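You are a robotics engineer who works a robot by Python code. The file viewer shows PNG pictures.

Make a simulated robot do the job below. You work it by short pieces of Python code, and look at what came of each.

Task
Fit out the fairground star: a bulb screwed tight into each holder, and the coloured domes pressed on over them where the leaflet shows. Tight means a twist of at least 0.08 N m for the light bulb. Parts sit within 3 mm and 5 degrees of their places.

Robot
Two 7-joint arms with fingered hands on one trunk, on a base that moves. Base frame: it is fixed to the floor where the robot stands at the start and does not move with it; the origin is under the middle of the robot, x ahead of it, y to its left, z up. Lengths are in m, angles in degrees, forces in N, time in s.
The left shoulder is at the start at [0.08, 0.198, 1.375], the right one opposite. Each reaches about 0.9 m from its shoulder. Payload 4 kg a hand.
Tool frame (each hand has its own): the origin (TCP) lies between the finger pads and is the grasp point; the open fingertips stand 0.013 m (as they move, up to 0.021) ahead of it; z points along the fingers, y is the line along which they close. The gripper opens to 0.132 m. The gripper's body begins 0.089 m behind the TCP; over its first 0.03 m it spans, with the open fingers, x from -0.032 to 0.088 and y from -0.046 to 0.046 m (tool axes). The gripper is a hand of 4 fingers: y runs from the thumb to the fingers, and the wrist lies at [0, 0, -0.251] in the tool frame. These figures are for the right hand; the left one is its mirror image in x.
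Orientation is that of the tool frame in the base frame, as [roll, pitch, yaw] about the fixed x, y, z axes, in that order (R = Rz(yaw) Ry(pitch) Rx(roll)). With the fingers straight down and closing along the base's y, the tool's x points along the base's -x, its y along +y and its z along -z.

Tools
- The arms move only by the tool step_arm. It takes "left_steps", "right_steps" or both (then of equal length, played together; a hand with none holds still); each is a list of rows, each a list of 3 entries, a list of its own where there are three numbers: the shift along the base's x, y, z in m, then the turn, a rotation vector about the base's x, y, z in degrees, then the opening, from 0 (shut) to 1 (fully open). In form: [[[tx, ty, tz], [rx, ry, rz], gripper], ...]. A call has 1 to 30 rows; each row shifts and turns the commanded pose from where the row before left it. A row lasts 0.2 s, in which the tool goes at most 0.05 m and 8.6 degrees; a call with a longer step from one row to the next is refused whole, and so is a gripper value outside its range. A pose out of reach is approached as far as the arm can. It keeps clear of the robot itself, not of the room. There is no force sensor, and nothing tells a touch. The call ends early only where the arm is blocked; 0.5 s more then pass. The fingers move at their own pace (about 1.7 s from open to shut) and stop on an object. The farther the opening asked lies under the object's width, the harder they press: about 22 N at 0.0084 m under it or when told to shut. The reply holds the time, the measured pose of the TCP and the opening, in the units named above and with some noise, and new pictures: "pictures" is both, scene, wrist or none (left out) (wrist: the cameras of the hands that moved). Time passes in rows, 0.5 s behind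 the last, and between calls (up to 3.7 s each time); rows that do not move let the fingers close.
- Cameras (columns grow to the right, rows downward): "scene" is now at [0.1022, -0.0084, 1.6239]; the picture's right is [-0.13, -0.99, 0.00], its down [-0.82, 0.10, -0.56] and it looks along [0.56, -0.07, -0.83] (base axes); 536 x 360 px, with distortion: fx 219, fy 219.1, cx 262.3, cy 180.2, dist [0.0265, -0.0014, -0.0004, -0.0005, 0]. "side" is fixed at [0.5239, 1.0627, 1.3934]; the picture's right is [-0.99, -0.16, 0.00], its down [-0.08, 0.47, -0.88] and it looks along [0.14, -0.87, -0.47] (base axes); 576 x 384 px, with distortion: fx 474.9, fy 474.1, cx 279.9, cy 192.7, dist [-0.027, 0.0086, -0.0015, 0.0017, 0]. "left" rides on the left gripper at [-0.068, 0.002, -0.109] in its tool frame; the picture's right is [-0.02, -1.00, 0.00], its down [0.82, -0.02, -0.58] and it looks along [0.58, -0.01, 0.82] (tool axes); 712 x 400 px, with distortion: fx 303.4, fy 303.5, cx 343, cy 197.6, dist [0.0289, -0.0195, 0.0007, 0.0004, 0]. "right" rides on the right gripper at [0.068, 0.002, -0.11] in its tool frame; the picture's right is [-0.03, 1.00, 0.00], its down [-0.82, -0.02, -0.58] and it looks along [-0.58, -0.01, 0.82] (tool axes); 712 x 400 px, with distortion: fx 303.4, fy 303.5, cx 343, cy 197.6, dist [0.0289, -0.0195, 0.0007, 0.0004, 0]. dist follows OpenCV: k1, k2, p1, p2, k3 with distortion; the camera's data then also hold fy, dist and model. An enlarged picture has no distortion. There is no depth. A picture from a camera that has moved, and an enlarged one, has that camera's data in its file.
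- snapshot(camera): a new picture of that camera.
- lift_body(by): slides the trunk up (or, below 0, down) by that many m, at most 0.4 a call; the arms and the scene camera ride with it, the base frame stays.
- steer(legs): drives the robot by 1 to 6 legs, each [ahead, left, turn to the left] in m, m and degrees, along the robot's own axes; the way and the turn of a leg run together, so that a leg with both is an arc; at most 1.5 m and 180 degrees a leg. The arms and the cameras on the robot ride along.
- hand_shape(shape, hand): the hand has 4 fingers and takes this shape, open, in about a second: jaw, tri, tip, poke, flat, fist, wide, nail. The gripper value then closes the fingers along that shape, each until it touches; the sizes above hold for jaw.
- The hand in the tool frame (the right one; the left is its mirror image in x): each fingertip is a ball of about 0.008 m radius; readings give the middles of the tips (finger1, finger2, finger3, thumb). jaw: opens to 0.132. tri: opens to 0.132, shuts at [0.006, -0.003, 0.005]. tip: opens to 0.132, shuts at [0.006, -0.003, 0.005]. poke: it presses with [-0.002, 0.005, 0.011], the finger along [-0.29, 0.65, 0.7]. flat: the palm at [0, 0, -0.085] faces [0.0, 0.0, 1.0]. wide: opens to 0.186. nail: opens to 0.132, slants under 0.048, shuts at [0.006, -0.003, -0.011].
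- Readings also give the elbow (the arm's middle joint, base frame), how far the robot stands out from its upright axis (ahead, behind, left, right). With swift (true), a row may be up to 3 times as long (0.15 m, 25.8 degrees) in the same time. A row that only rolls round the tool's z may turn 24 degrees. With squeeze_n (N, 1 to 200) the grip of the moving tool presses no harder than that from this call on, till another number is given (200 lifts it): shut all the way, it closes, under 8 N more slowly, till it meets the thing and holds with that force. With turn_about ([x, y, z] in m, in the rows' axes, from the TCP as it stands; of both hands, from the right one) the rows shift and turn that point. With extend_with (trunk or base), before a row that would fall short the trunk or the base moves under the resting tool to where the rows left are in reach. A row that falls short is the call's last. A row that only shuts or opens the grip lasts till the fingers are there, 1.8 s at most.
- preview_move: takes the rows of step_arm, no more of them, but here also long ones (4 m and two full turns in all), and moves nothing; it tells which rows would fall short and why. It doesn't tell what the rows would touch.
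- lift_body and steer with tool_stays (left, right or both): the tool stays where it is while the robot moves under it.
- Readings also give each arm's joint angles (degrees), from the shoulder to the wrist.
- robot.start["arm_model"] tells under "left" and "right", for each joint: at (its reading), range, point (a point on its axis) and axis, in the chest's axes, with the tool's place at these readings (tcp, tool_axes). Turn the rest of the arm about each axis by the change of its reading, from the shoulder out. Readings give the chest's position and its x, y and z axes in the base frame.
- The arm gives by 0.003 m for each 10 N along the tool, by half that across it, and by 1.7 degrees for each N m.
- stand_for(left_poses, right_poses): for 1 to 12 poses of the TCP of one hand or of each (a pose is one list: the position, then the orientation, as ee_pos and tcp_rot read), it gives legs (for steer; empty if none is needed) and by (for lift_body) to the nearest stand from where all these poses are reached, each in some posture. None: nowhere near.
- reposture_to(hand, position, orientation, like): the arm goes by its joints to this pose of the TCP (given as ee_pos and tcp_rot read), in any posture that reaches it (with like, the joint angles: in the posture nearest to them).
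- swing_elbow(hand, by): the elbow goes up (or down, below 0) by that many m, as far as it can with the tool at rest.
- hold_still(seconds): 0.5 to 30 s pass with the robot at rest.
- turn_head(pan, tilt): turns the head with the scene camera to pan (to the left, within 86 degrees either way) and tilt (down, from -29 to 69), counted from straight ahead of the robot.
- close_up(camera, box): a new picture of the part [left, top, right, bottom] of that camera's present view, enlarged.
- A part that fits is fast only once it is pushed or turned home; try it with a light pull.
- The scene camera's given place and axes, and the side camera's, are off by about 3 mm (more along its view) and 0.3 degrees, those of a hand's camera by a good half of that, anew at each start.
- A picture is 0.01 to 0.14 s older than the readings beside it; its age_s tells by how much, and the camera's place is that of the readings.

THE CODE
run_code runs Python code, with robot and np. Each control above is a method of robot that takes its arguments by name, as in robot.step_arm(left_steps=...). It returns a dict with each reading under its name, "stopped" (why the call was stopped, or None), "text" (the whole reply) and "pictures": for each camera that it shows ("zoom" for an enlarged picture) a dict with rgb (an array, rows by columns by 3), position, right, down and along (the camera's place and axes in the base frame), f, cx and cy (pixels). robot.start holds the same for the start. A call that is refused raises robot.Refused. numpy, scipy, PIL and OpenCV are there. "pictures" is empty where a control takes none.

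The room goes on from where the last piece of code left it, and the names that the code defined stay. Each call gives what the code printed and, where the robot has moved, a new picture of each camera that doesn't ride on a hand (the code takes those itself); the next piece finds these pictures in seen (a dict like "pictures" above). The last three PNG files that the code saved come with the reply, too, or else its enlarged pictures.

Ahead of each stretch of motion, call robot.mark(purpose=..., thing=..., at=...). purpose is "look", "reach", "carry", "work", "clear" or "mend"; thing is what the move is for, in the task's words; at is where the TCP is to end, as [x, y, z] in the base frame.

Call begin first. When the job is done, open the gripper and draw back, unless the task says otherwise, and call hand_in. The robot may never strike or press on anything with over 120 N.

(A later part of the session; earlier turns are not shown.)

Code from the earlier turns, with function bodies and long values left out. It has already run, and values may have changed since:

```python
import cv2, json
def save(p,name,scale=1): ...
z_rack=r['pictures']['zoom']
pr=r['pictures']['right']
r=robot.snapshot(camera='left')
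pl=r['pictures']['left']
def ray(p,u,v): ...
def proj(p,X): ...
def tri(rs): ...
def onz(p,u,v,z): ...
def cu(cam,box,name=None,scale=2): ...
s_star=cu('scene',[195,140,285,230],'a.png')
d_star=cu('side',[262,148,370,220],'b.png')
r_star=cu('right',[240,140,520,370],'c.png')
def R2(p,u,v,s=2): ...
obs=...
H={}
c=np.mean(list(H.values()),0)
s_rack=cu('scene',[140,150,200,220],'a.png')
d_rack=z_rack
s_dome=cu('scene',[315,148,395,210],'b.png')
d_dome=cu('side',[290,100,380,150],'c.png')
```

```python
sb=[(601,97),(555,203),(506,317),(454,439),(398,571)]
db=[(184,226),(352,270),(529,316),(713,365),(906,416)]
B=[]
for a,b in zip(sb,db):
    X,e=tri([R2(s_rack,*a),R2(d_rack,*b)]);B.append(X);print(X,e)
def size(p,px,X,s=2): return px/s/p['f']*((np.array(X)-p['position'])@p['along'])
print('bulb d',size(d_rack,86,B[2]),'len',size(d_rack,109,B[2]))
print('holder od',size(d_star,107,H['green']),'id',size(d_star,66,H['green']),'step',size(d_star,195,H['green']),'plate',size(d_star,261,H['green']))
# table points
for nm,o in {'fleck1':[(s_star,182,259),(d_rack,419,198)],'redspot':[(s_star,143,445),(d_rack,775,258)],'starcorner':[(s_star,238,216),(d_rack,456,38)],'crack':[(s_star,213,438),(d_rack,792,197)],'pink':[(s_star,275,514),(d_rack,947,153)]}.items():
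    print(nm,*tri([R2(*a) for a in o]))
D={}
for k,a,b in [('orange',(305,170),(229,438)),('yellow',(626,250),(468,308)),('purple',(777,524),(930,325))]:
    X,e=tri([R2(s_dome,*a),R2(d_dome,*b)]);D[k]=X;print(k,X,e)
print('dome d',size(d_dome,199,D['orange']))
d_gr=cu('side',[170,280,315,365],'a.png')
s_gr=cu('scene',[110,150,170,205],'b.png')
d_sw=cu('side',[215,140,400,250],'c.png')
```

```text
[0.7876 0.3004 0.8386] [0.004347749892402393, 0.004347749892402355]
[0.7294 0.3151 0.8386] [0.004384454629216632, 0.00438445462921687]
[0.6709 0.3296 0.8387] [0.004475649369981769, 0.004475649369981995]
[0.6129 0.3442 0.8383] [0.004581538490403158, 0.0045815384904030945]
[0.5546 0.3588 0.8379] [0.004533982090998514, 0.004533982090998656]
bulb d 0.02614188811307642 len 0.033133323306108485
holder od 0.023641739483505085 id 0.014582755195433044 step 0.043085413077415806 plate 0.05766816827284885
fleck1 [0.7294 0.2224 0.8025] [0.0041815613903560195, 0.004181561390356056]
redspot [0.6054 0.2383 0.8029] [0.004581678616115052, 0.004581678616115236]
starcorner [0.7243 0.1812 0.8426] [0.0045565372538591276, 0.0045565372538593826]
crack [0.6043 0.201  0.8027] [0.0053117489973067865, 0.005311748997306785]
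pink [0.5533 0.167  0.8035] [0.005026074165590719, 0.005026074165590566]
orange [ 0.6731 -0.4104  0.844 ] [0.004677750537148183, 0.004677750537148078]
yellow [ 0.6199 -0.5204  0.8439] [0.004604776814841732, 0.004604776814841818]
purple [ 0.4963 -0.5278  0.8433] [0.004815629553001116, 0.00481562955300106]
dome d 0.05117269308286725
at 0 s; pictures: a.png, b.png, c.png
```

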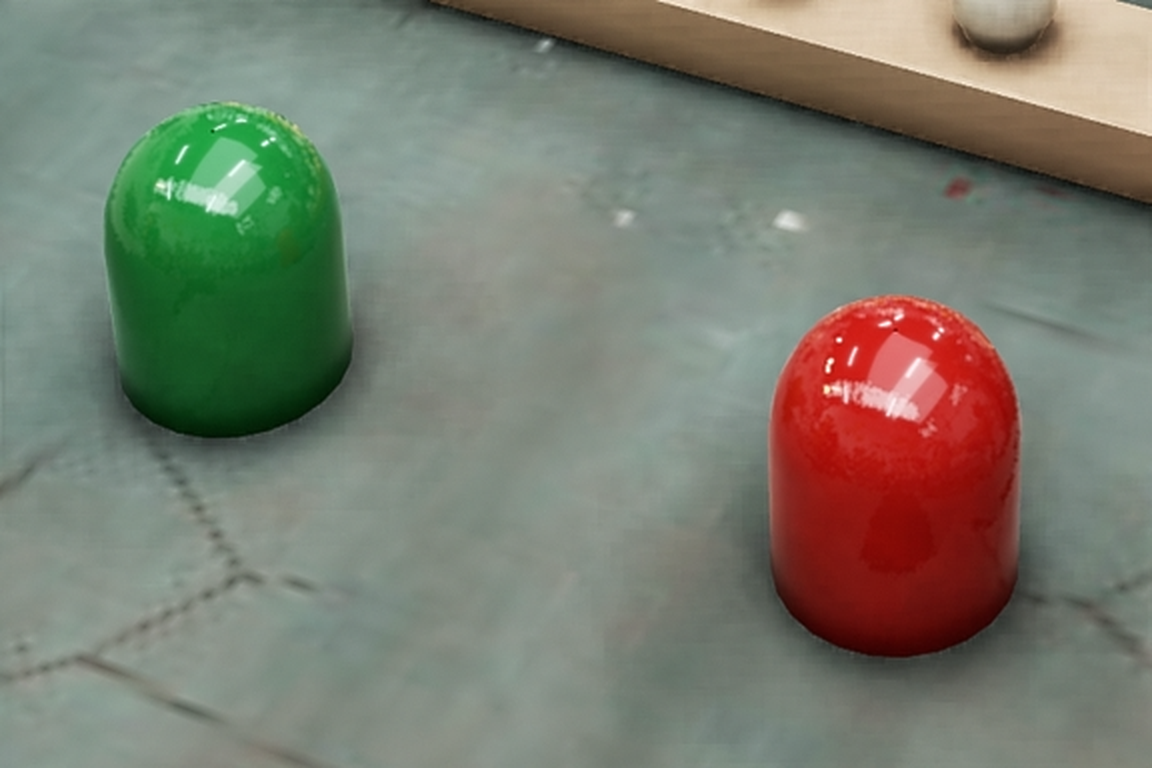

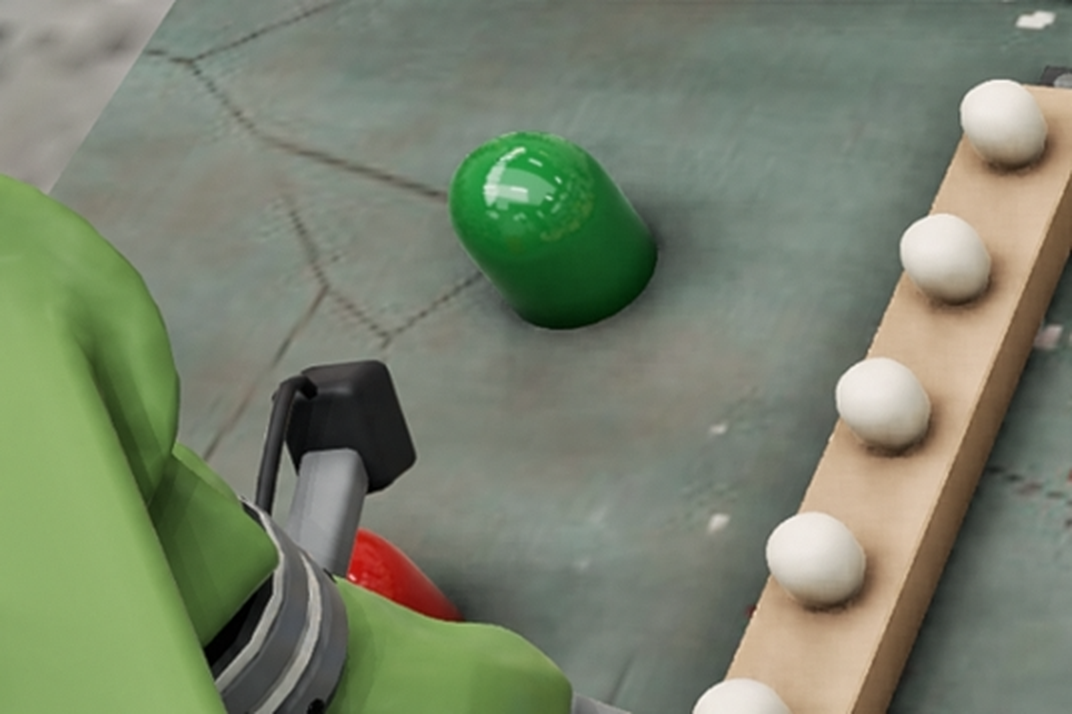

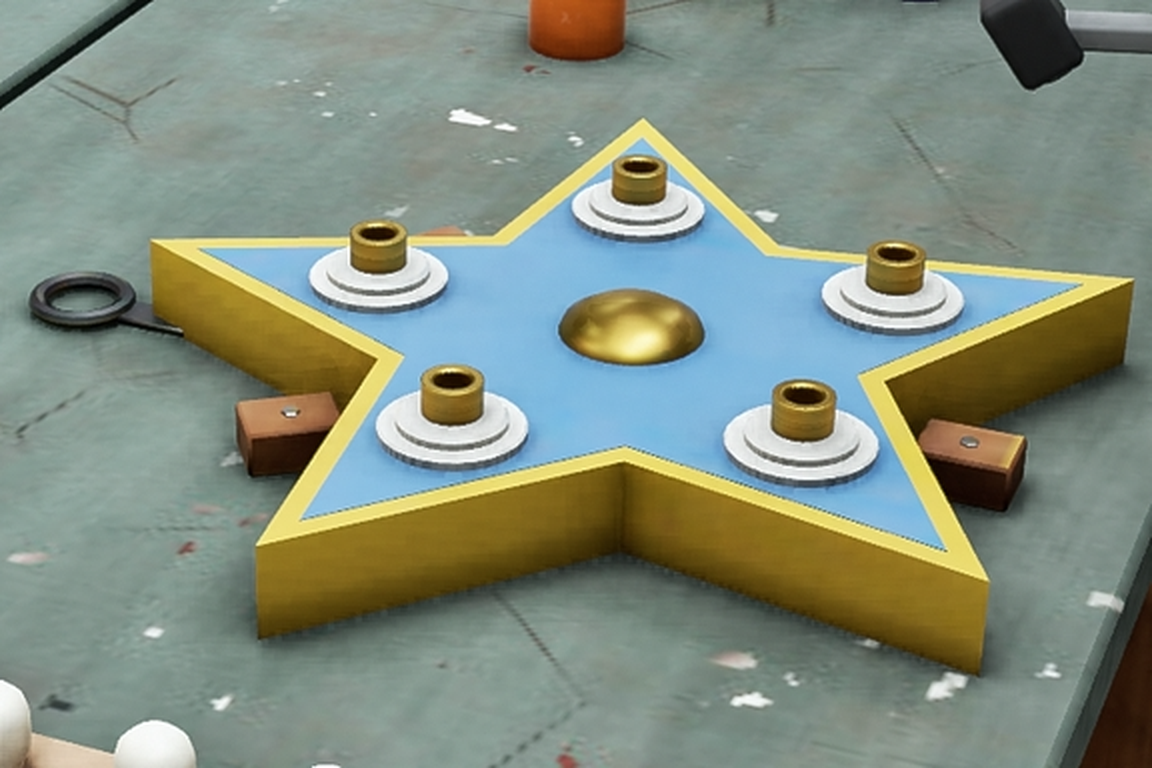

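```python
from scipy.spatial.transform import Rotation as Rot
from scipy.optimize import least_squares
D['green']=onz(d_gr,225/2,222/2,0.843); D['red']=onz(d_gr,895/2,419/2,0.843); print(D)
sc=robot.start['pictures']['scene']; sd=robot.start['pictures']['side']
print('table edge',[onz(sc,u,v,0.8) for u,v in[(70,218),(170,230),(300,246),(415,257)]])
print('table edge side',[onz(sd,u,v,0.8) for u,v in[(408,200),(340,384)]])
print('leaflet bottom',onz(sd,201,237,0.8),onz(sd,58,366,0.8), onz(sc,202,152,0.8),onz(sc,120,145,0.8))
print('leaflet top',tri([ray(sc,199,84),ray(sd,139,127)]))
Lp=[list(b[:2])+[0.84,180,0,166] for b in (B[0],B[4])]+[list(H[k][:2])+[0.89,180,0,180] for k in H]+[list(D[k][:2])+[0.84,180,0,180] for k in('green','red')]
Rp=[list(D[k][:2])+[0.84,180,0,180] for k in('orange','yellow','purple')]+[list(H[k][:2])+[0.88,180,0,180] for k in('orange','yellow','purple')]
Lp=[[float(x) for x in p] for p in Lp];Rp=[[float(x) for x in p] for p in Rp]
r=robot.stand_for(left_poses=Lp,right_poses=Rp); print(r['text'])
AM=robot.start['arm_model']
def fk(hand,q,allpts=False):
    m=AM[hand]; T=np.eye(4); pts=[]
    for i in range(7):
        a=np.array(m['axis'][i],float);a/=np.linalg.norm(a);p=np.array(m['point'][i])
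        pts.append((T@np.r_[p,1])[:3])
        R=Rot.from_rotvec(a*np.radians(q[i]-m['at'][i])).as_matrix()
        M=np.eye(4);M[:3,:3]=R;M[:3,3]=p-R@p;T=T@M
    P=(T@np.r_[m['tcp'],1])[:3];Rm=T[:3,:3]@np.array(m['tool_axes']).T
    return (P,Rm,pts) if allpts else (P,Rm)
def Rdown(yaw): return Rot.from_euler('xyz',[180,0,yaw],degrees=True).as_matrix()
def ik(hand,P,Rm,chest,q0=None):
    m=AM[hand];q0=np.array(m['at'] if q0 is None else q0,float);lo,hi=np.array(m['range']).T.copy();lo[6]=-720;hi[6]=720
    def f(q):
        p,R=fk(hand,q);return np.r_[(p-(np.array(P)-chest))*1000,Rot.from_matrix(R@Rm.T).as_rotvec()*300,(q-q0)*0.002]
    s=least_squares(f,np.clip(q0,lo+.1,hi-.1),bounds=(lo,hi));return s.x,np.linalg.norm(s.fun[:6])
for ch in ([0.17,0,1.375],[0.2,0,1.3],[0.2,0,1.25]):
    print(ch)
    for p in Lp: q,e=ik('left',p[:3],Rdown(p[5]),np.array(ch));print('  L',np.round(p[:3],2),np.round(q),round(e,1))
    for p in Rp: q,e=ik('right',p[:3],Rdown(p[5]),np.array(ch));print('  R',np.round(p[:3],2),np.round(q),round(e,1))
```

```text
{'orange': array([ 0.6731, -0.4104,  0.844 ]), 'yellow': array([ 0.6199, -0.5204,  0.8439]), 'purple': array([ 0.4963, -0.5278,  0.8433]), 'green': array([0.7638, 0.4649, 0.843 ]), 'red': array([0.611 , 0.5001, 0.843 ])}
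table edge [array([0.571 , 0.7049, 0.8   ]), array([0.4671, 0.3087, 0.8   ]), array([ 0.3403, -0.1824,  0.8   ]), array([ 0.2509, -0.5869,  0.8   ])]
table edge side [array([ 0.3695, -0.0456,  0.8   ]), array([0.5134, 0.5607, 0.8   ])]
leaflet bottom [0.8436 0.206  0.8   ] [0.9555 0.6001 0.8   ] [0.8601 0.1958 0.8   ] [0.9568 0.6026 0.8   ]
leaflet top (array([0.9919, 0.1516, 1.0527]), [0.020415856476417395, 0.020415856476417096])
legs: [[0.225, 0.0, 0.0], [0.0, 0.0, -15.0]]
by: -0.1
[0.17, 0, 1.375]
  L [0.79 0.3  0.84] [ 11.  34.  21.  28.  30. -99.  95.] 0.0
  L [0.55 0.36 0.84] [  28.  -28.   60.   63.   39. -116.   87.] 0.0
  L [ 0.72 -0.03  0.89] [ -26.   17.   43.   32.   37. -113.  153.] 0.0
  L [0.67 0.09 0.89] [ -14.  -11.   63.   46.   42. -121.  146.] 0.0
  L [0.54 0.08 0.89] [ -22.  -44.   76.   67.   42. -123.  154.] 0.0
  L [ 0.5  -0.05  0.89] [ -44.  -35.   76.   56.   42. -121.  175.] 0.0
  L [ 0.61 -0.11  0.89] [ -41.    3.   55.   37.   39. -117.  170.] 0.0
  L [0.76 0.46 0.84] [ 27.  60.  -7.  20.  25. -86.  88.] 0.0
  L [0.61 0.5  0.84] [  40.    6.   43.   42.   36. -110.   86.] 0.0
  R [ 0.67 -0.41  0.84] [ 27.   7.  41.  43. 144. 111.  27.] 0.0
  R [ 0.62 -0.52  0.84] [ 41.  12.  38.  39. 145. 109.  14.] 0.0
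  R [ 0.5  -0.53  0.84] [ 53. -12.  54.  51. 142. 114.  -1.] 0.0
  R [ 0.61 -0.11  0.88] [-13. -22.  59.  65. 135. 127.  58.] 0.0
  R [0.54 0.08 0.88] [-44. -14.  52.  63. 135. 127.  89.] 0.0
  R [ 0.5  -0.05  0.88] [-31. -39.  61.  81. 134. 128.  76.] 0.0
[0.2, 0, 1.3]
  L [0.79 0.3  0.84] [  11.   17.   44.   37.   41. -120.  106.] 0.0
  L [0.55 0.36 0.84] [  30.  -38.   69.   74.   50. -134.   95.] 0.0
  L [ 0.72 -0.03  0.89] [ -28.    6.   62.   35.   47. -130.  165.] 0.0
  L [0.67 0.09 0.89] [ -16.  -22.   80.   48.   51. -136.  157.] 0.0
  L [0.54 0.08 0.89] [ -24.  -57.   90.   74.   51. -136.  166.] 0.0
  L [ 0.5  -0.05  0.89] [ -48.  -47.   93.   59.   49. -133.  187.] 0.0
  L [ 0.61 -0.11  0.89] [ -43.   -6.   73.   37.   48. -131.  181.] 0.0
  L [0.76 0.46 0.84] [  29.   29.   33.   32.   38. -115.   99.] 0.0
  L [0.61 0.5  0.84] [  42.   -4.   57.   50.   46. -129.   94.] 0.0
  R [ 0.67 -0.41  0.84] [ 28.  -5.  57.  50. 134. 129.  16.] 0.0
  R [ 0.62 -0.52  0.84] [ 43.   1.  54.  45. 135. 126.   2.] 0.0
  R [ 0.5  -0.53  0.84] [ 57. -21.  69.  54. 134. 129. -13.] 0.0
  R [ 0.61 -0.11  0.88] [-14. -32.  72.  72. 122. 146.  46.] 0.0
  R [0.54 0.08 0.88] [-47. -19.  62.  71. 118. 150.  75.] 0.0
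  R [ 0.5  -0.05  0.88] [-35. -47.  69.  91. 118. 150.  63.] 0.0
[0.2, 0, 1.25]
  L [0.79 0.3  0.84] [  11.   16.   50.   38.   47. -131.  112.] 0.0
  L [0.55 0.36 0.84] [  30.  -40.   78.   74.   59. -146.  105.] 0.0
  L [ 0.72 -0.03  0.89] [ -28.    7.   70.   31.   53. -138.  170.] 0.0
  L [0.67 0.09 0.89] [ -16.  -23.   91.   43.   57. -144.  162.] 0.0
  L [0.54 0.08 0.89] [ -24.  -58.   95.   77.   63. -152.  178.] 0.0
  L [ 0.5  -0.05  0.89] [ -48.  -45.   95.   63.   62. -151.  200.] 0.0
  L [ 0.61 -0.11  0.89] [ -43.   -6.   82.   32.   53. -139.  186.] 0.0
  L [0.76 0.46 0.84] [  29.   28.   40.   33.   44. -125.  105.] 0.0
  L [0.61 0.5  0.84] [  42.   -5.   63.   50.   54. -140.  101.] 0.0
  R [ 0.67 -0.41  0.84] [ 28.  -6.  65.  49. 127. 139.   8.] 0.0
  R [ 0.62 -0.52  0.84] [ 43.   0.  62.  44. 129. 136.  -5.] 0.0
  R [ 0.5  -0.53  0.84] [ 57. -23.  79.  52. 127. 138. -19.] 0.0
  R [ 0.61 -0.11  0.88] [-14. -36.  84.  67. 113. 157.  37.] 0.0
  R [0.54 0.08 0.88] [-47. -22.  74.  66. 106. 164.  63.] 0.0
  R [ 0.5  -0.05  0.88] [-35. -53.  83.  87. 107. 162.  52.] 0.0
at 0 s; pictures: scene, side
```

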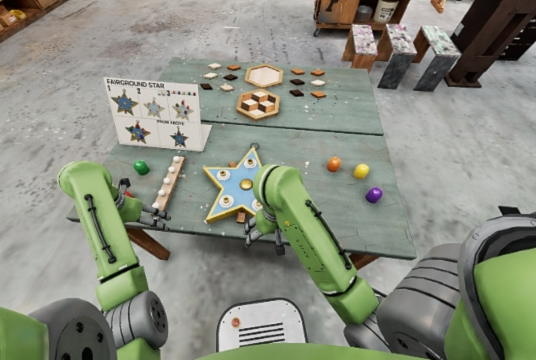

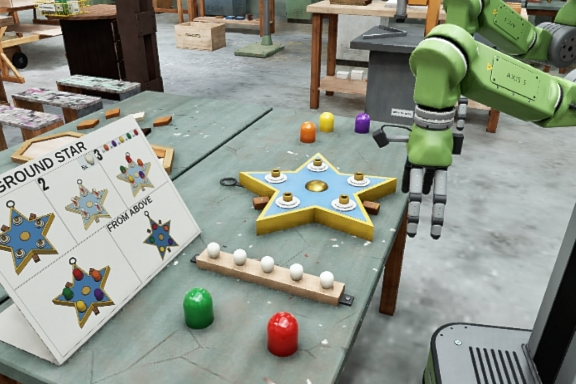

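```python
print('left foot',onz(sc,166,256,0),'right foot',onz(sc,348,266,0), onz(pr,313/1.5,25/1.5,0), onz(pr,798/1.5,148/1.5,0))
# base top corners seen from scene and left cams
print('estop',tri([ray(sc,236,322),ray(pl,615/1.5,185/1.5)]))
for u,v in[(222,312),(262,298),(298,306)]: print('base',onz(sc,u,v,0.3))
for u,v in[(597/1.5,280/1.5),(724/1.5,280/1.5)]: print('column front',onz(pl,u,v,0.3))
p=cu('scene',[100,200,420,360],'a.png',2)
for ch in ([0.21,0.0,1.375],):
    for p in Lp: q,e=ik('left',p[:3],Rdown(p[5]),np.array(ch));print('  L',np.round(p[:3],2),np.round(q),round(e,1))
    for p in Lp: q,e=ik('left',np.array(p[:3])+[0,0,.09],Rdown(p[5]),np.array(ch));print('  Lup',np.round(p[:3],2),np.round(q),round(e,1))
    for p in Rp: q,e=ik('right',np.array(p[:3])+[0,0,.09],Rdown(p[5]),np.array(ch));print('  Rup',np.round(p[:3],2),np.round(q),round(e,1))
```

```text
left foot [0.6253 0.6231 0.    ] right foot [ 0.3923 -0.6546  0.    ] [ 0.3252 -0.4992  0.    ] [0.6163 0.6243 0.    ]
estop (array([0.1503, 0.1247, 0.2654]), [0.004325033166553855, 0.004325033166553925])
base [0.2037 0.187  0.3   ]
base [ 0.2396 -0.0252  0.3   ]
base [ 0.1798 -0.2072  0.3   ]
column front [-0.0463  0.1422  0.3   ]
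column front [-0.0398 -0.1212  0.3   ]
  L [0.79 0.3  0.84] [  12.   18.   35.   35.   33. -106.   98.] 0.0
  L [0.55 0.36 0.84] [  31.  -36.   61.   70.   39. -116.   84.] 0.0
  L [ 0.72 -0.03  0.89] [ -28.    5.   53.   37.   39. -117.  157.] 0.0
  L [0.67 0.09 0.89] [ -16.  -22.   68.   52.   42. -122.  148.] 0.0
  L [0.54 0.08 0.89] [ -25.  -53.   76.   75.   42. -122.  157.] 0.0
  L [ 0.5  -0.05  0.89] [ -49.  -43.   79.   61.   41. -121.  180.] 0.0
  L [ 0.61 -0.11  0.89] [ -44.   -6.   62.   40.   40. -119.  174.] 0.0
  L [0.76 0.46 0.84] [  29.   32.   22.   28.   31. -100.   91.] 0.0
  L [0.61 0.5  0.84] [  43.   -3.   49.   47.   37. -113.   84.] 0.0
  Lup [0.79 0.3  0.84] [  12.   13.   48.   39.   44. -125.  108.] 0.0
  Lup [0.55 0.36 0.84] [  31.  -40.   71.   77.   53. -138.   97.] 0.0
  Lup [ 0.72 -0.03  0.89] [ -28.    3.   67.   35.   49. -133.  167.] 0.0
  Lup [0.67 0.09 0.89] [ -16.  -25.   85.   49.   53. -139.  159.] 0.0
  Lup [0.54 0.08 0.89] [ -25.  -61.   93.   76.   53. -138.  168.] 0.0
  Lup [ 0.5  -0.05  0.89] [ -49.  -49.   95.   61.   52. -137.  191.] 0.0
  Lup [ 0.61 -0.11  0.89] [ -44.   -9.   78.   37.   50. -134.  184.] 0.0
  Lup [0.76 0.46 0.84] [  29.   25.   38.   34.   41. -120.  101.] 0.0
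  Lup [0.61 0.5  0.84] [  43.   -6.   60.   51.   49. -133.   95.] 0.0
  Rup [ 0.67 -0.41  0.84] [ 29.  -8.  61.  51. 131. 132.  13.] 0.0
  Rup [ 0.62 -0.52  0.84] [ 44.  -1.  58.  46. 133. 130.  -1.] 0.0
  Rup [ 0.5  -0.53  0.84] [ 58. -23.  73.  55. 132. 132. -16.] 0.0
  Rup [ 0.61 -0.11  0.88] [-15. -35.  76.  73. 119. 150.  43.] 0.0
  Rup [0.54 0.08 0.88] [-49. -21.  64.  72. 113. 156.  72.] 0.0
  Rup [ 0.5  -0.05  0.88] [-36. -49.  72.  93. 114. 154.  60.] 0.0
at 0 s; pictures: a.png
```

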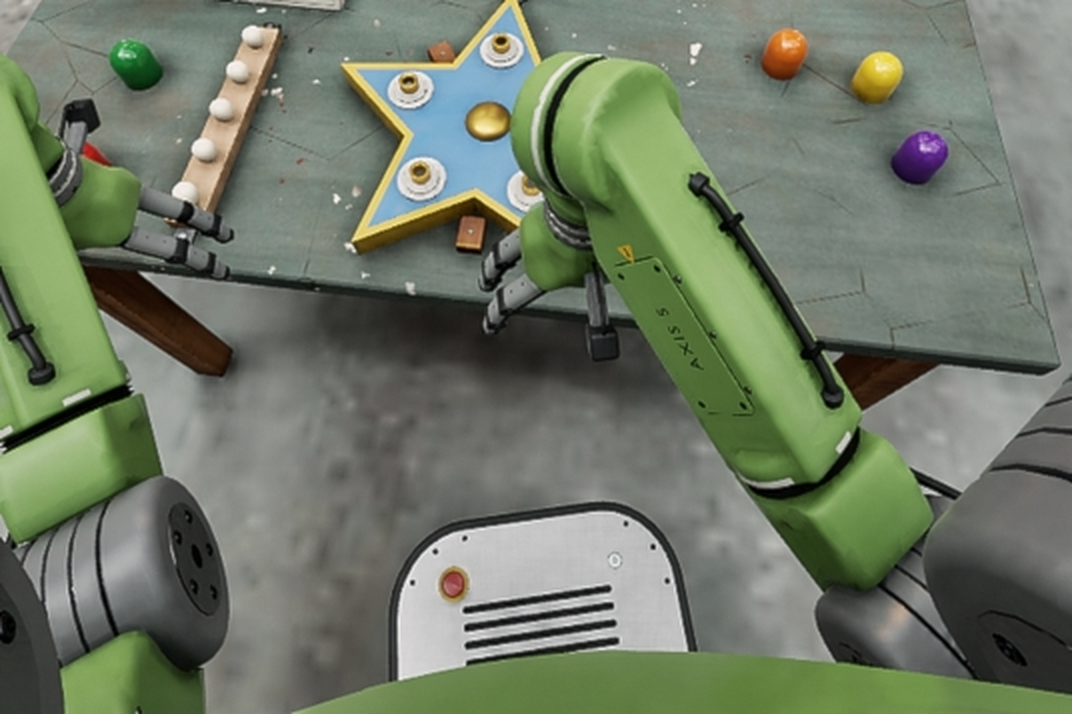

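```python
import time
t0=time.time()
for i in range(4):
    r=robot.snapshot(camera='left'); p=r['pictures']['left']; print(list(r.keys()) if i==0 else '',p['position'],p['right'],p['along'])
print(r['text'], time.time()-t0)
for i in range(2):
    p=robot.snapshot(camera='scene')['pictures']['scene']; print(p['position'],p['right'],p['along'])
print(robot.start['left_ee_pos'],robot.start['left_tcp_rot'],robot.start['left_joint angles'])
# keep detailed start views for later calibration
S0={'scene':[cu('scene',b) for b in ([200,140,290,200],[200,180,290,240],[140,150,230,210],[280,140,370,200])],
    'right':[cu('right',b) for b in ([300,140,480,240],[240,240,420,340],[380,220,560,320])]}
print([m for m in dir(robot) if not m.startswith('_')])
```

```text
['stopped', 'text', 'taken', 'pictures'] [0.4724 0.3268 1.097 ] [ 0.0242 -0.9997 -0.0006] [-0.5782 -0.0135 -0.8157]
 [0.4724 0.3268 1.097 ] [ 0.0242 -0.9997 -0.0006] [-0.5782 -0.0135 -0.8157]
 [0.4724 0.3268 1.097 ] [ 0.0242 -0.9997 -0.0006] [-0.5782 -0.0135 -0.8157]
 [0.4724 0.3268 1.097 ] [ 0.0242 -0.9997 -0.0006] [-0.5782 -0.0135 -0.8157]
taken 3.554037094116211
[ 0.1022 -0.0084  1.6239] [-0.1267 -0.9919  0.0005] [ 0.5557 -0.0714 -0.8283]
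[ 0.1022 -0.0084  1.6239] [-0.1267 -0.9919  0.0005] [ 0.5557 -0.0714 -0.8283]
[0.4037, 0.3257, 0.9868] [-180.0, 0.0, -179.9] [21.6, -36.5, 85.9, 62.6, 58.8, -146.3, 127.2]
['Refused', 'start']
at 0 s; pictures: 033_zoom.png, 034_zoom.png, 035_zoom.png
```

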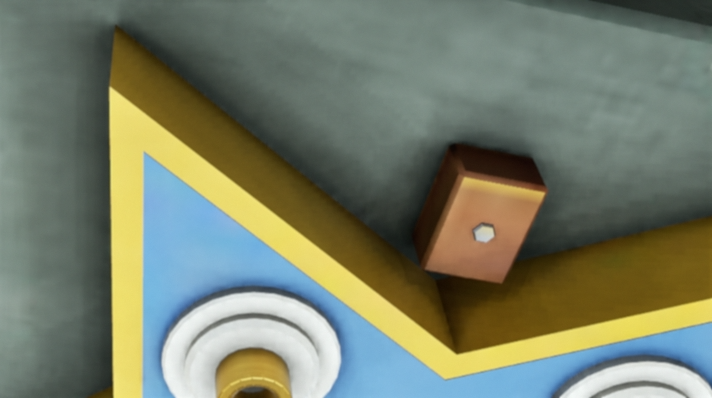

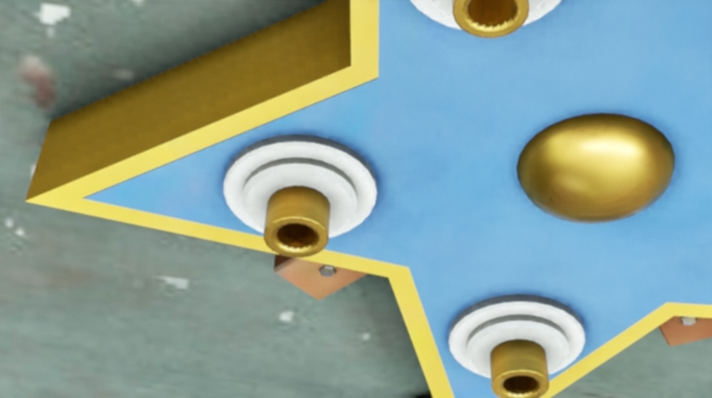

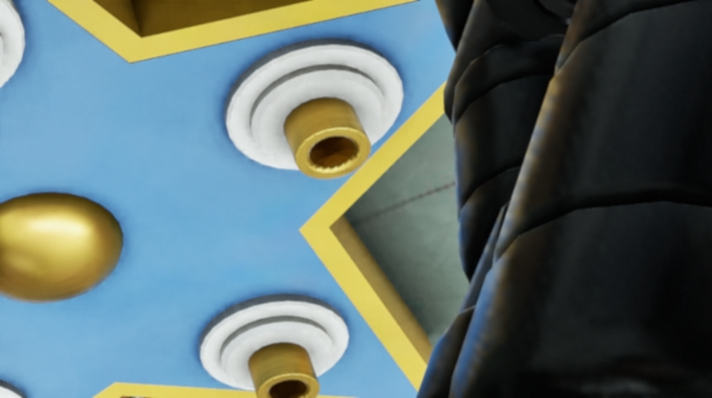

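```python
LOG=[]
def show(r,h=None):
    global last
    last=r; LOG.append({k:v for k,v in r.items() if k!='pictures'})
    print('t',r.get('t'),'stopped',r.get('stopped'))
    for hh in ([h] if h else ['left','right']):
        print(' ',hh,r[hh+'_ee_pos'],r[hh+'_tcp_rot'],'w',r[hh+'_width'],'q',r[hh+'_joint angles'])
        print('   tips',r[hh+'_fingertips'])
robot.mark(purpose='reach',thing='light bulb',at=[0.612,0.344,0.84])
r=robot.steer(legs=[[0.21,0,0]]); print(r['text']); last=r
r=robot.hand_shape(shape='tri',hand='left'); show(r); print(r['chest position'],r['robot x, y, heading'])
pl1=robot.snapshot(camera='left')['pictures']['left']; save(pl1,'a.png',1.5)
pr1=robot.snapshot(camera='right')['pictures']['right']; save(pr1,'b.png',1.5)
```

```text
t: 2.4
left_ee_pos: [0.6174, 0.3251, 0.9863]
left_tcp_rot: [-180.0, -0.2, 179.9]
left_width: 0.1318
left_shape: jaw
left_fingertips: [[-0.0184, 0.0743, 0.0055], [0.018, 0.0741, 0.0042], [0.0182, -0.0742, 0.0051], [-0.0178, -0.0736, 0.005]]
left_joint angles: [21.6, -36.5, 86.1, 62.4, 58.8, -146.4, 127.3]
left_elbow: [0.3368, 0.2165, 1.1572]
right_ee_pos: [0.5245, -0.0661, 1.0269]
right_tcp_rot: [-180.0, -0.2, 179.8]
right_width: 0.1319
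right_shape: jaw
right_fingertips: [[0.0184, 0.0741, 0.0054], [-0.0185, 0.0742, 0.0045], [-0.0185, -0.0746, 0.0047], [0.0182, -0.0744, 0.0047]]
right_joint angles: [-29.8, -58.8, 92.7, 84.2, 105.8, 163.9, 45.6]
right_elbow: [0.2725, -0.2071, 1.1676]
trunk travel left (down, up): [-0.784, 0.056]
robot x, y, heading: [0.215, 0.0002, 0.0]
stands out: [0.501, 0.275, 0.409, 0.346]
chest position: [0.2138, 0.0013, 1.3743]
chest axes: [[1.0, -0.0019, -0.0026], [0.0019, 1.0, -0.0004], [0.0026, 0.0004, 1.0]]
head pan, tilt: [-7.3, 55.9]
t 3.2 stopped None
  left [0.6149, 0.3249, 0.9865] [-180.0, -0.1, -180.0] w 0.1318 q [21.6, -36.6, 86.1, 62.5, 58.8, -146.4, 127.2]
   tips [[-0.0184, 0.0743, 0.0055], [0.018, 0.0741, 0.0042], [0.0182, -0.0742, 0.0051], [-0.0178, -0.0736, 0.005]]
  right [0.5225, -0.0652, 1.0275] [-180.0, -0.1, 179.8] w 0.1319 q [-29.8, -58.9, 92.7, 84.2, 105.8, 163.9, 45.6]
   tips [[0.0184, 0.0741, 0.0054], [-0.0185, 0.0742, 0.0045], [-0.0185, -0.0746, 0.0047], [0.0182, -0.0744, 0.0047]]
[0.2119, 0.0006, 1.3749] [0.2148, 0.0002, 0.0]
at 3 s; pictures: scene, side, a.png, b.png
```

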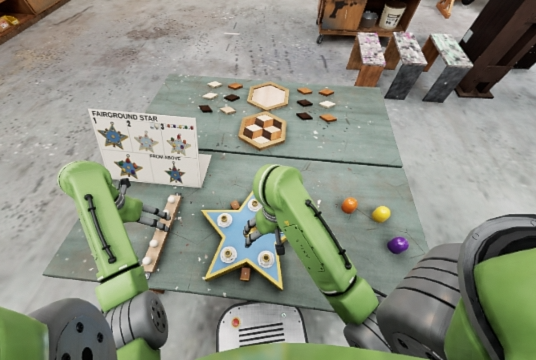

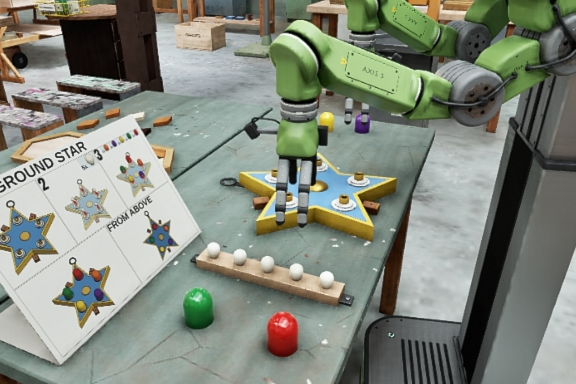

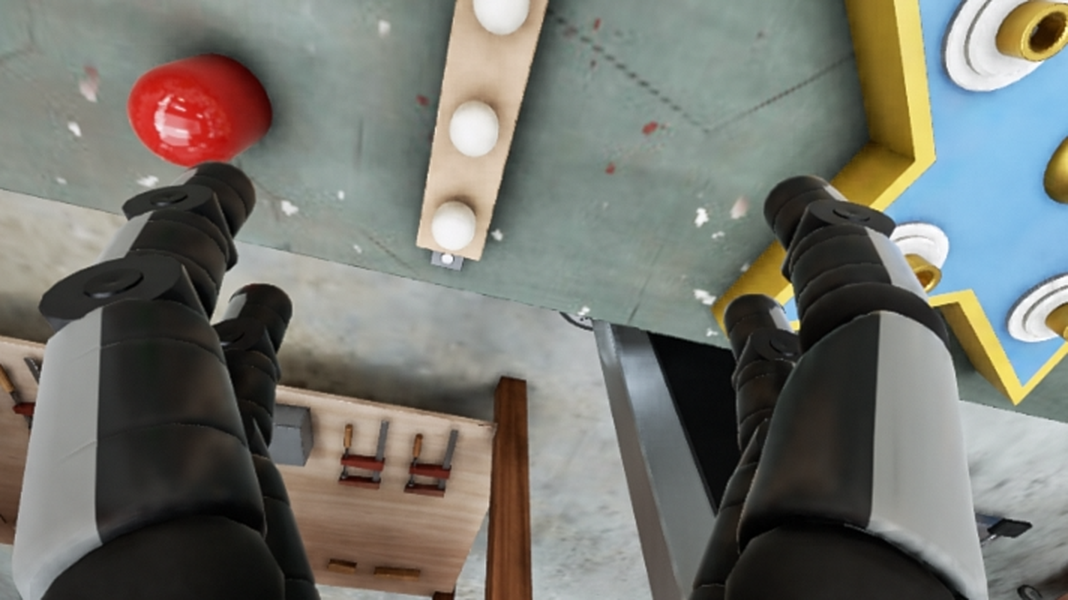

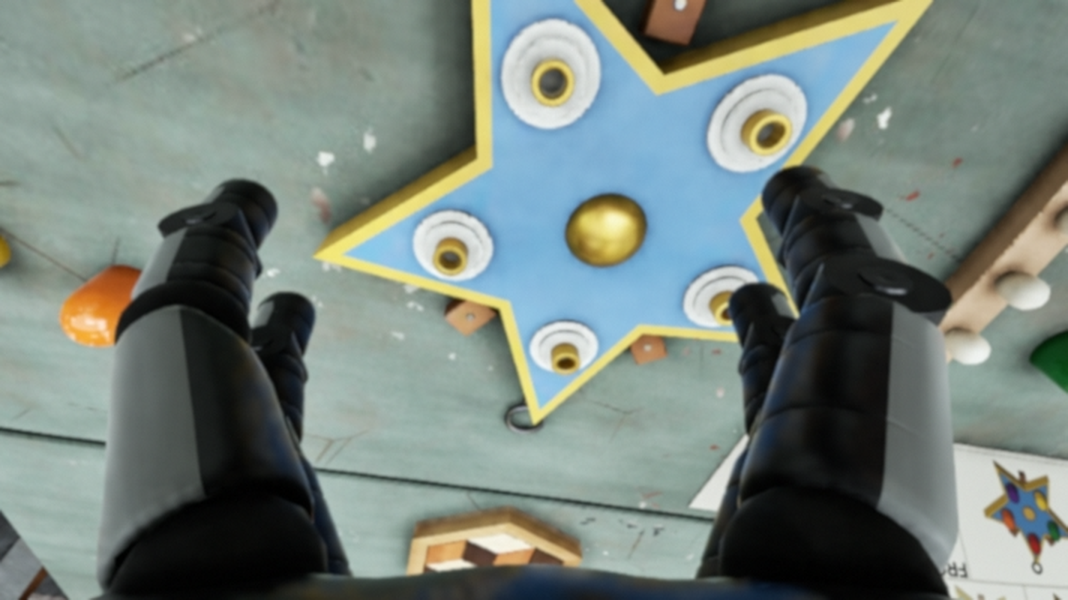

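```python
from scipy.ndimage import map_coordinates, gaussian_filter
VIEWS=[]  # (cam, posegroup, picture)
def addv(cam,grp,p): VIEWS.append((cam,grp,p)); return p
for p in S0['scene'][:2]+[s_star]: addv('scene','s0',p)
for p in S0['right']+[r_star]: addv('right','r0',p)
for p in (d_star,d_sw): addv('side','d',p)
p1=addv('scene','s1',cu('scene',[190,190,300,295],'a.png'))
addv('scene','s1',cu('scene',[195,195,265,245])); addv('scene','s1',cu('scene',[195,240,290,290]))
addv('right','r1',cu('right',[200,0,620,290])); addv('right','r1',cu('right',[200,100,440,290])); addv('right','r1',cu('right',[300,0,620,140]))
p2=addv('left','l1',cu('left',[470,0,712,140],'b.png',1.5)); addv('left','l1',cu('left',[520,130,712,280]))
l1_rack=cu('left',[240,0,400,190],'c.png',1.5)
def corr(p,dm,dp=None):
    # picture with mount error dm (3 shift in cam axes, 3 rotvec in cam axes)
    Rm=np.stack([p['right'],p['down'],p['along']],1)
    U,_,Vt=np.linalg.svd(Rm);Rm=U@Vt
    d=np.array(dm,float)+(0 if dp is None else np.array(dp))
    pos=np.array(p['position'])+Rm@d[:3]; Rn=Rm@Rot.from_rotvec(d[3:]).as_matrix()
    q=dict(p);q.update(position=pos,right=Rn[:,0],down=Rn[:,1],along=Rn[:,2]);return q
def star_pts(sp):
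    cx,cy,th,z,Ro,Ri=sp[:6]
    return np.array([[cx+(Ro if i%2==0 else Ri)*np.cos(th+i*np.pi/5),cy+(Ro if i%2==0 else Ri)*np.sin(th+i*np.pi/5),z] for i in range(10)])
# initial from side view
cs=[onz(d_sw,u/2,v/2,0.84) for u,v in[(197,248),(404,356),(299,521),(626,446),(946,551),(859,375),(1080,283),(767,255),(643,138),(510,245)]]
cs=np.array(cs);c=cs.mean(0);print(c,np.linalg.norm(cs-c,axis=1),np.degrees(np.arctan2(cs[:,1]-c[1],cs[:,0]-c[0])))
```

```text
[ 0.6035 -0.0054  0.84  ] [0.1979 0.0951 0.1982 0.0944 0.1972 0.095  0.1965 0.0951 0.1967 0.0938] [ -14.0726   22.0648   57.9603   94.0232  129.8434  166.1652 -157.7044
 -122.127   -86.1949  -50.7401]
at 3 s; pictures: a.png, b.png, c.png
```

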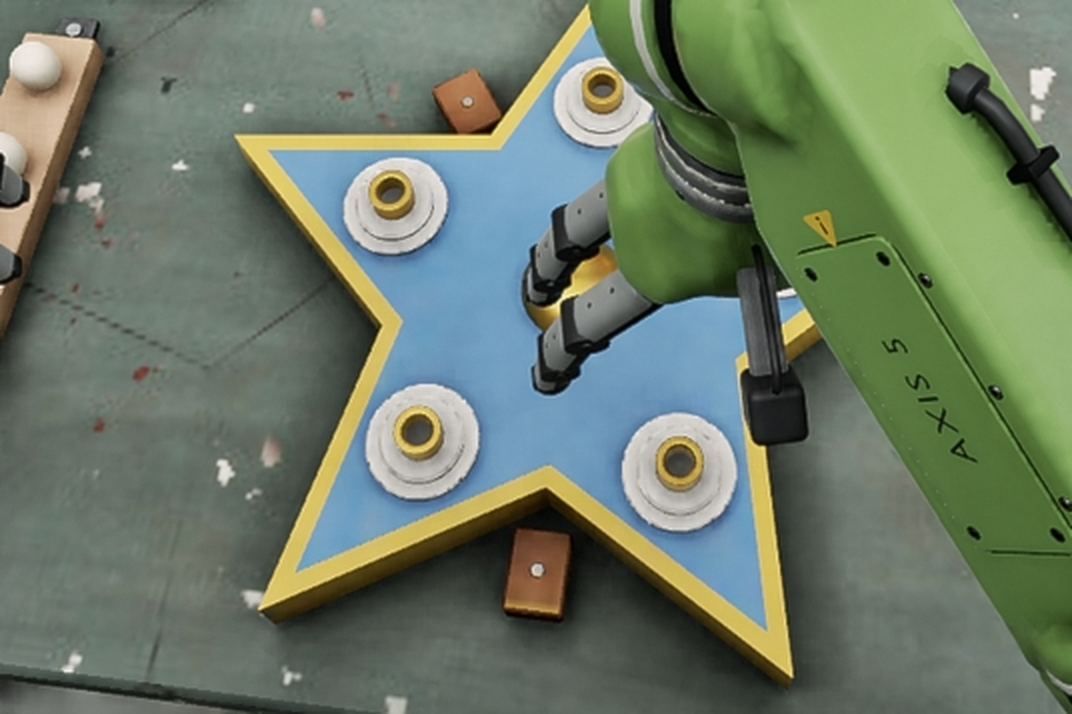

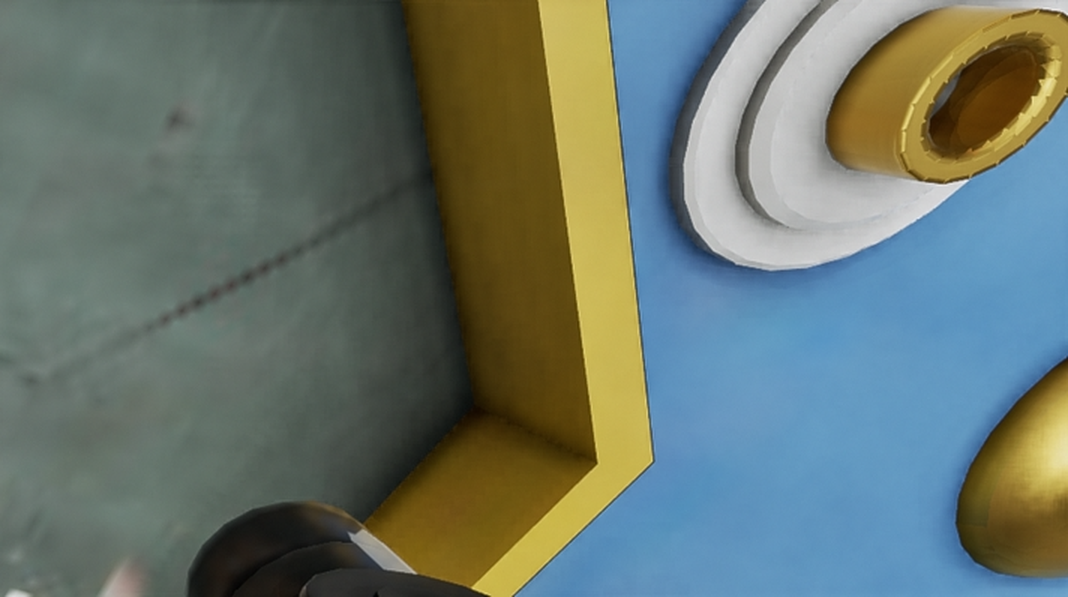

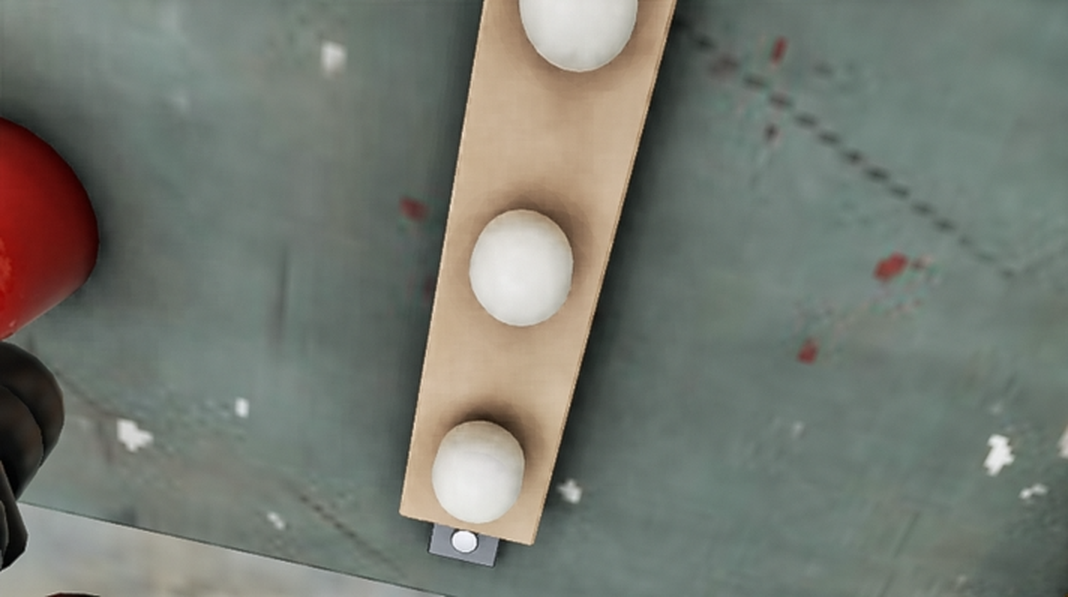

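```python
def find_edges(p,pc,sp,srch_m=0.006,n=14):
    rgb=np.asarray(p['rgb'],float); bl=gaussian_filter(rgb[...,2]-rgb[...,0],0.7); rd=gaussian_filter(rgb[...,0],0.7); gr=gaussian_filter(rgb[...,1],0.7)
    P=star_pts(sp); out=[]
    for i in range(10):
        a,b=P[i],P[(i+1)%10]; t=(b-a)/np.linalg.norm(b-a); nrm=np.array([t[1],-t[0],0])
        for s in np.linspace(0.08,0.92,n):
            X=a+(b-a)*s
            if (X-pc['position'])@pc['along']<0.04: continue
            ds=np.arange(-srch_m,srch_m,0.00005)
            uv=proj(pc,X+ds[:,None]*nrm)
            if uv[:,0].min()<2 or uv[:,1].min()<2 or uv[:,0].max()>rgb.shape[1]-3 or uv[:,1].max()>rgb.shape[0]-3: continue
            v=map_coordinates(bl,[uv[:,1],uv[:,0]],order=1); rr=map_coordinates(rd,[uv[:,1],uv[:,0]],order=1); gg=map_coordinates(gr,[uv[:,1],uv[:,0]],order=1)
            k=40
            idx=[j for j in range(k,len(v)-k-1) if v[j]>-10>=v[j+1] and v[j-k]>45 and v[j+k]<-70 and rr[j+k]>170 and gg[j+k]>0.85*rr[j+k] and gg[j+k]<rr[j+k]]
            if len(idx)==1:
                j=idx[0]; mid=(v[j-k]+v[j+k])/2; jj=j-k+np.argmin(np.abs(v[j-k:j+k]-mid)); out.append((i,uv[jj]))
    return out
CAMS=['scene','side','left','right']
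SIG={'scene':[.003,.003,.005]+[np.radians(.3)]*3,'side':[.003,.003,.005]+[np.radians(.3)]*3,'left':[.0018,.0018,.003]+[np.radians(.17)]*3,'right':[.0018,.0018,.003]+[np.radians(.17)]*3}
SIGP=np.array([.0003]*3+[np.radians(.05)]*3)
MOUNT={c:np.zeros(6) for c in CAMS}; GRP={}
SP=np.array([0.6035,-0.0054,np.radians(-14.1),0.84,0.1973,0.0947])
TIE={}  # name -> list of (cam,grp,p,u,v)
TIEX={}
def tie(nm,cam,grp,p,u,v,s=2): TIE.setdefault(nm,[]).append((cam,grp,p,(u+.5)/s-.5,(v+.5)/s-.5))
def cal(cam,p,grp=None): return corr(p,MOUNT[cam],GRP.get(grp))
def nd(p,uv):
    return np.array([ray(dict(p,position=np.zeros(3),right=[1,0,0],down=[0,1,0],along=[0,0,1]),u,v)[1] for u,v in uv])
def BA(srch=0.012,verbose=True):
    global SP
    E=[]
    for cam,grp,p in VIEWS:
        e=find_edges(p,cal(cam,p,grp),SP,srch)
        if len(e)>2: E.append((cam,grp,p,np.array([x[0] for x in e]),nd(p,[x[1] for x in e])))
    grps=sorted({g for c,g,p in VIEWS if c!='side'}|{o[1] for v in TIE.values() for o in v if o[0]!='side'})
    names=list(TIE)
    for nm in names:
        if nm not in TIEX: TIEX[nm]=tri([ray(cal(c,p,g),u,v) for c,g,p,u,v in TIE[nm]])[0]
    TD={nm:[nd(p,[(u,v)])[0] for c,g,p,u,v in TIE[nm]] for nm in names}
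    x0=np.concatenate([SP]+[MOUNT[c] for c in CAMS]+[GRP.get(g,np.zeros(6)) for g in grps]+[TIEX[n] for n in names])
    def unpack(x):
        return x[:6],{c:x[6+6*i:12+6*i] for i,c in enumerate(CAMS)},{g:x[30+6*i:36+6*i] for i,g in enumerate(grps)},{n:x[30+6*len(grps)+3*i:33+6*len(grps)+3*i] for i,n in enumerate(names)}
    def f(x,rep=False):
        sp,M,G,T=unpack(x);P=star_pts(sp);res=[]
        for cam,grp,p,ii,dd in E:
            q=corr(p,M[cam],G.get(grp));d=dd@np.stack([q['right'],q['down'],q['along']])
            a=P[ii]-q['position'];b=P[(ii+1)%10]-q['position'];nn=np.cross(a,b);nn/=np.linalg.norm(nn,axis=1)[:,None]
            e=(d*nn).sum(1)*np.linalg.norm((a+b)/2,axis=1)
            if rep: print('   ',cam,grp,len(e),'rms mm %.2f'%(1000*np.sqrt((e**2).mean())))
            res.append(e/0.0005)
        for n in names:
            for (c,g,p,u,v),dd in zip(TIE[n],TD[n]):
                q=corr(p,M[c],G.get(g));d=dd@np.stack([q['right'],q['down'],q['along']]);e=np.cross(T[n]-q['position'],d)
                if rep and np.linalg.norm(e)>0.0007: print('   tie',n,c,g,round(np.linalg.norm(e)*1000,2))
                res.append(e/0.0004)
        for c in CAMS: res.append(M[c]/np.array(SIG[c]))
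        for g in grps: res.append(G[g]/SIGP)
        return np.concatenate(res)
    s=least_squares(f,x0,loss='soft_l1',f_scale=2.0,x_scale=0.001)
    sp,M,G,T=unpack(s.x);SP=sp.copy();MOUNT.update(M);GRP.update(G);TIEX.update(T)
    if verbose:
        f(s.x,True);C=np.linalg.inv(s.jac.T@s.jac);print('star',SP,np.degrees(SP[2]),'sd',np.sqrt(np.diag(C))[:4])
        for c in CAMS: print(c,np.round(M[c][:3]*1000,1),np.round(np.degrees(M[c][3:]),2))
for k,o in obs.items():
    for p,u,v in o: tie('h_'+k,*(('scene','s0') if p is s_star else ('side','d') if p is d_star else ('right','r0')),p,u,v)
tie('h_green','scene','s1',p1,390,191);tie('h_yellow','scene','s1',p1,417,429);tie('h_purple','scene','s1',p1,679,461);tie('h_red','scene','s1',p1,600,81)
tie('h_green','left','l1',p2,991,94,1.5)
for i,(a,b) in enumerate(zip(sb,db)): tie('b%d'%i,'scene','s0',s_rack,*a);tie('b%d'%i,'side','d',d_rack,*b)
tie('b3','left','l1',l1_rack,521,267,1.5);tie('b4','left','l1',l1_rack,478,471,1.5);tie('b0','scene','s1',p1,35,65)
tie('redspot','scene','s0',s_star,143,445);tie('redspot','side','d',d_rack,775,258);tie('redspot','left','l1',l1_rack,890,267,1.5);tie('redspot','scene','s1',p1,141,373)
tie('red2','scene','s0',s_star,100,492);tie('red2','side','d',d_rack,848,304);tie('red2','left','l1',l1_rack,807,351,1.5);tie('red2','scene','s1',p1,99,425)
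tie('rackc','side','d',d_rack,979,529);tie('rackc','left','l1',l1_rack,400,514,1.5)
tie('rackc2','side','d',d_rack,1023,440);tie('rackc2','left','l1',l1_rack,534,545,1.5)
t0=time.time();BA(0.014,False);BA(0.005);print(time.time()-t0)
for k,v in TIEX.items(): print(k,v)
```

```text
scene s0 61 rms mm 0.06
    scene s0 40 rms mm 0.13
    scene s0 87 rms mm 0.11
    right r0 33 rms mm 0.10
    right r0 47 rms mm 0.13
    right r0 34 rms mm 0.10
    right r0 105 rms mm 0.08
    side d 102 rms mm 0.07
    side d 104 rms mm 0.07
    scene s1 92 rms mm 0.12
    scene s1 40 rms mm 0.15
    scene s1 55 rms mm 0.16
    right r1 111 rms mm 0.07
    right r1 64 rms mm 0.05
    right r1 50 rms mm 0.08
    left l1 13 rms mm 0.05
    left l1 23 rms mm 0.05
   tie h_red right r0 1.66
   tie h_red scene s1 1.97
   tie h_green side d 0.86
   tie h_green right r0 0.85
   tie h_yellow scene s0 0.74
   tie h_yellow right r0 0.84
star [ 0.6071 -0.0029 -0.2438  0.8422  0.1966  0.0938] -13.966412824942765 sd [0.0014 0.0013 0.0014 0.0016]
scene [-1.   1.1 -1.6] [-0.3  -0.03  0.03]
side [-0.7 -1.5  4.2] [-0.04 -0.11 -0.04]
left [ 1.  -0.4  4.4] [0.04 0.03 0.05]
right [ 1.3  1.  -2. ] [-0.06 -0.05  0.05]
21.72191572189331
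h_red [ 0.7162 -0.0296  0.8656]
h_green [0.6661 0.0915 0.8648]
h_yellow [0.5353 0.0825 0.8658]
h_purple [ 0.5033 -0.0446  0.8654]
h_orange [ 0.6147 -0.1143  0.8648]
b0 [0.7861 0.3023 0.8383]
b1 [0.7278 0.3169 0.8384]
b2 [0.6695 0.3313 0.8386]
b3 [0.6115 0.3457 0.8383]
b4 [0.5533 0.3601 0.8382]
redspot [0.6042 0.2399 0.8024]
red2 [0.5782 0.2609 0.8022]
rackc [0.5299 0.3878 0.823 ]
rackc2 [0.5192 0.3454 0.8223]
at 3 s; pictures: none, as the robot has not moved
```

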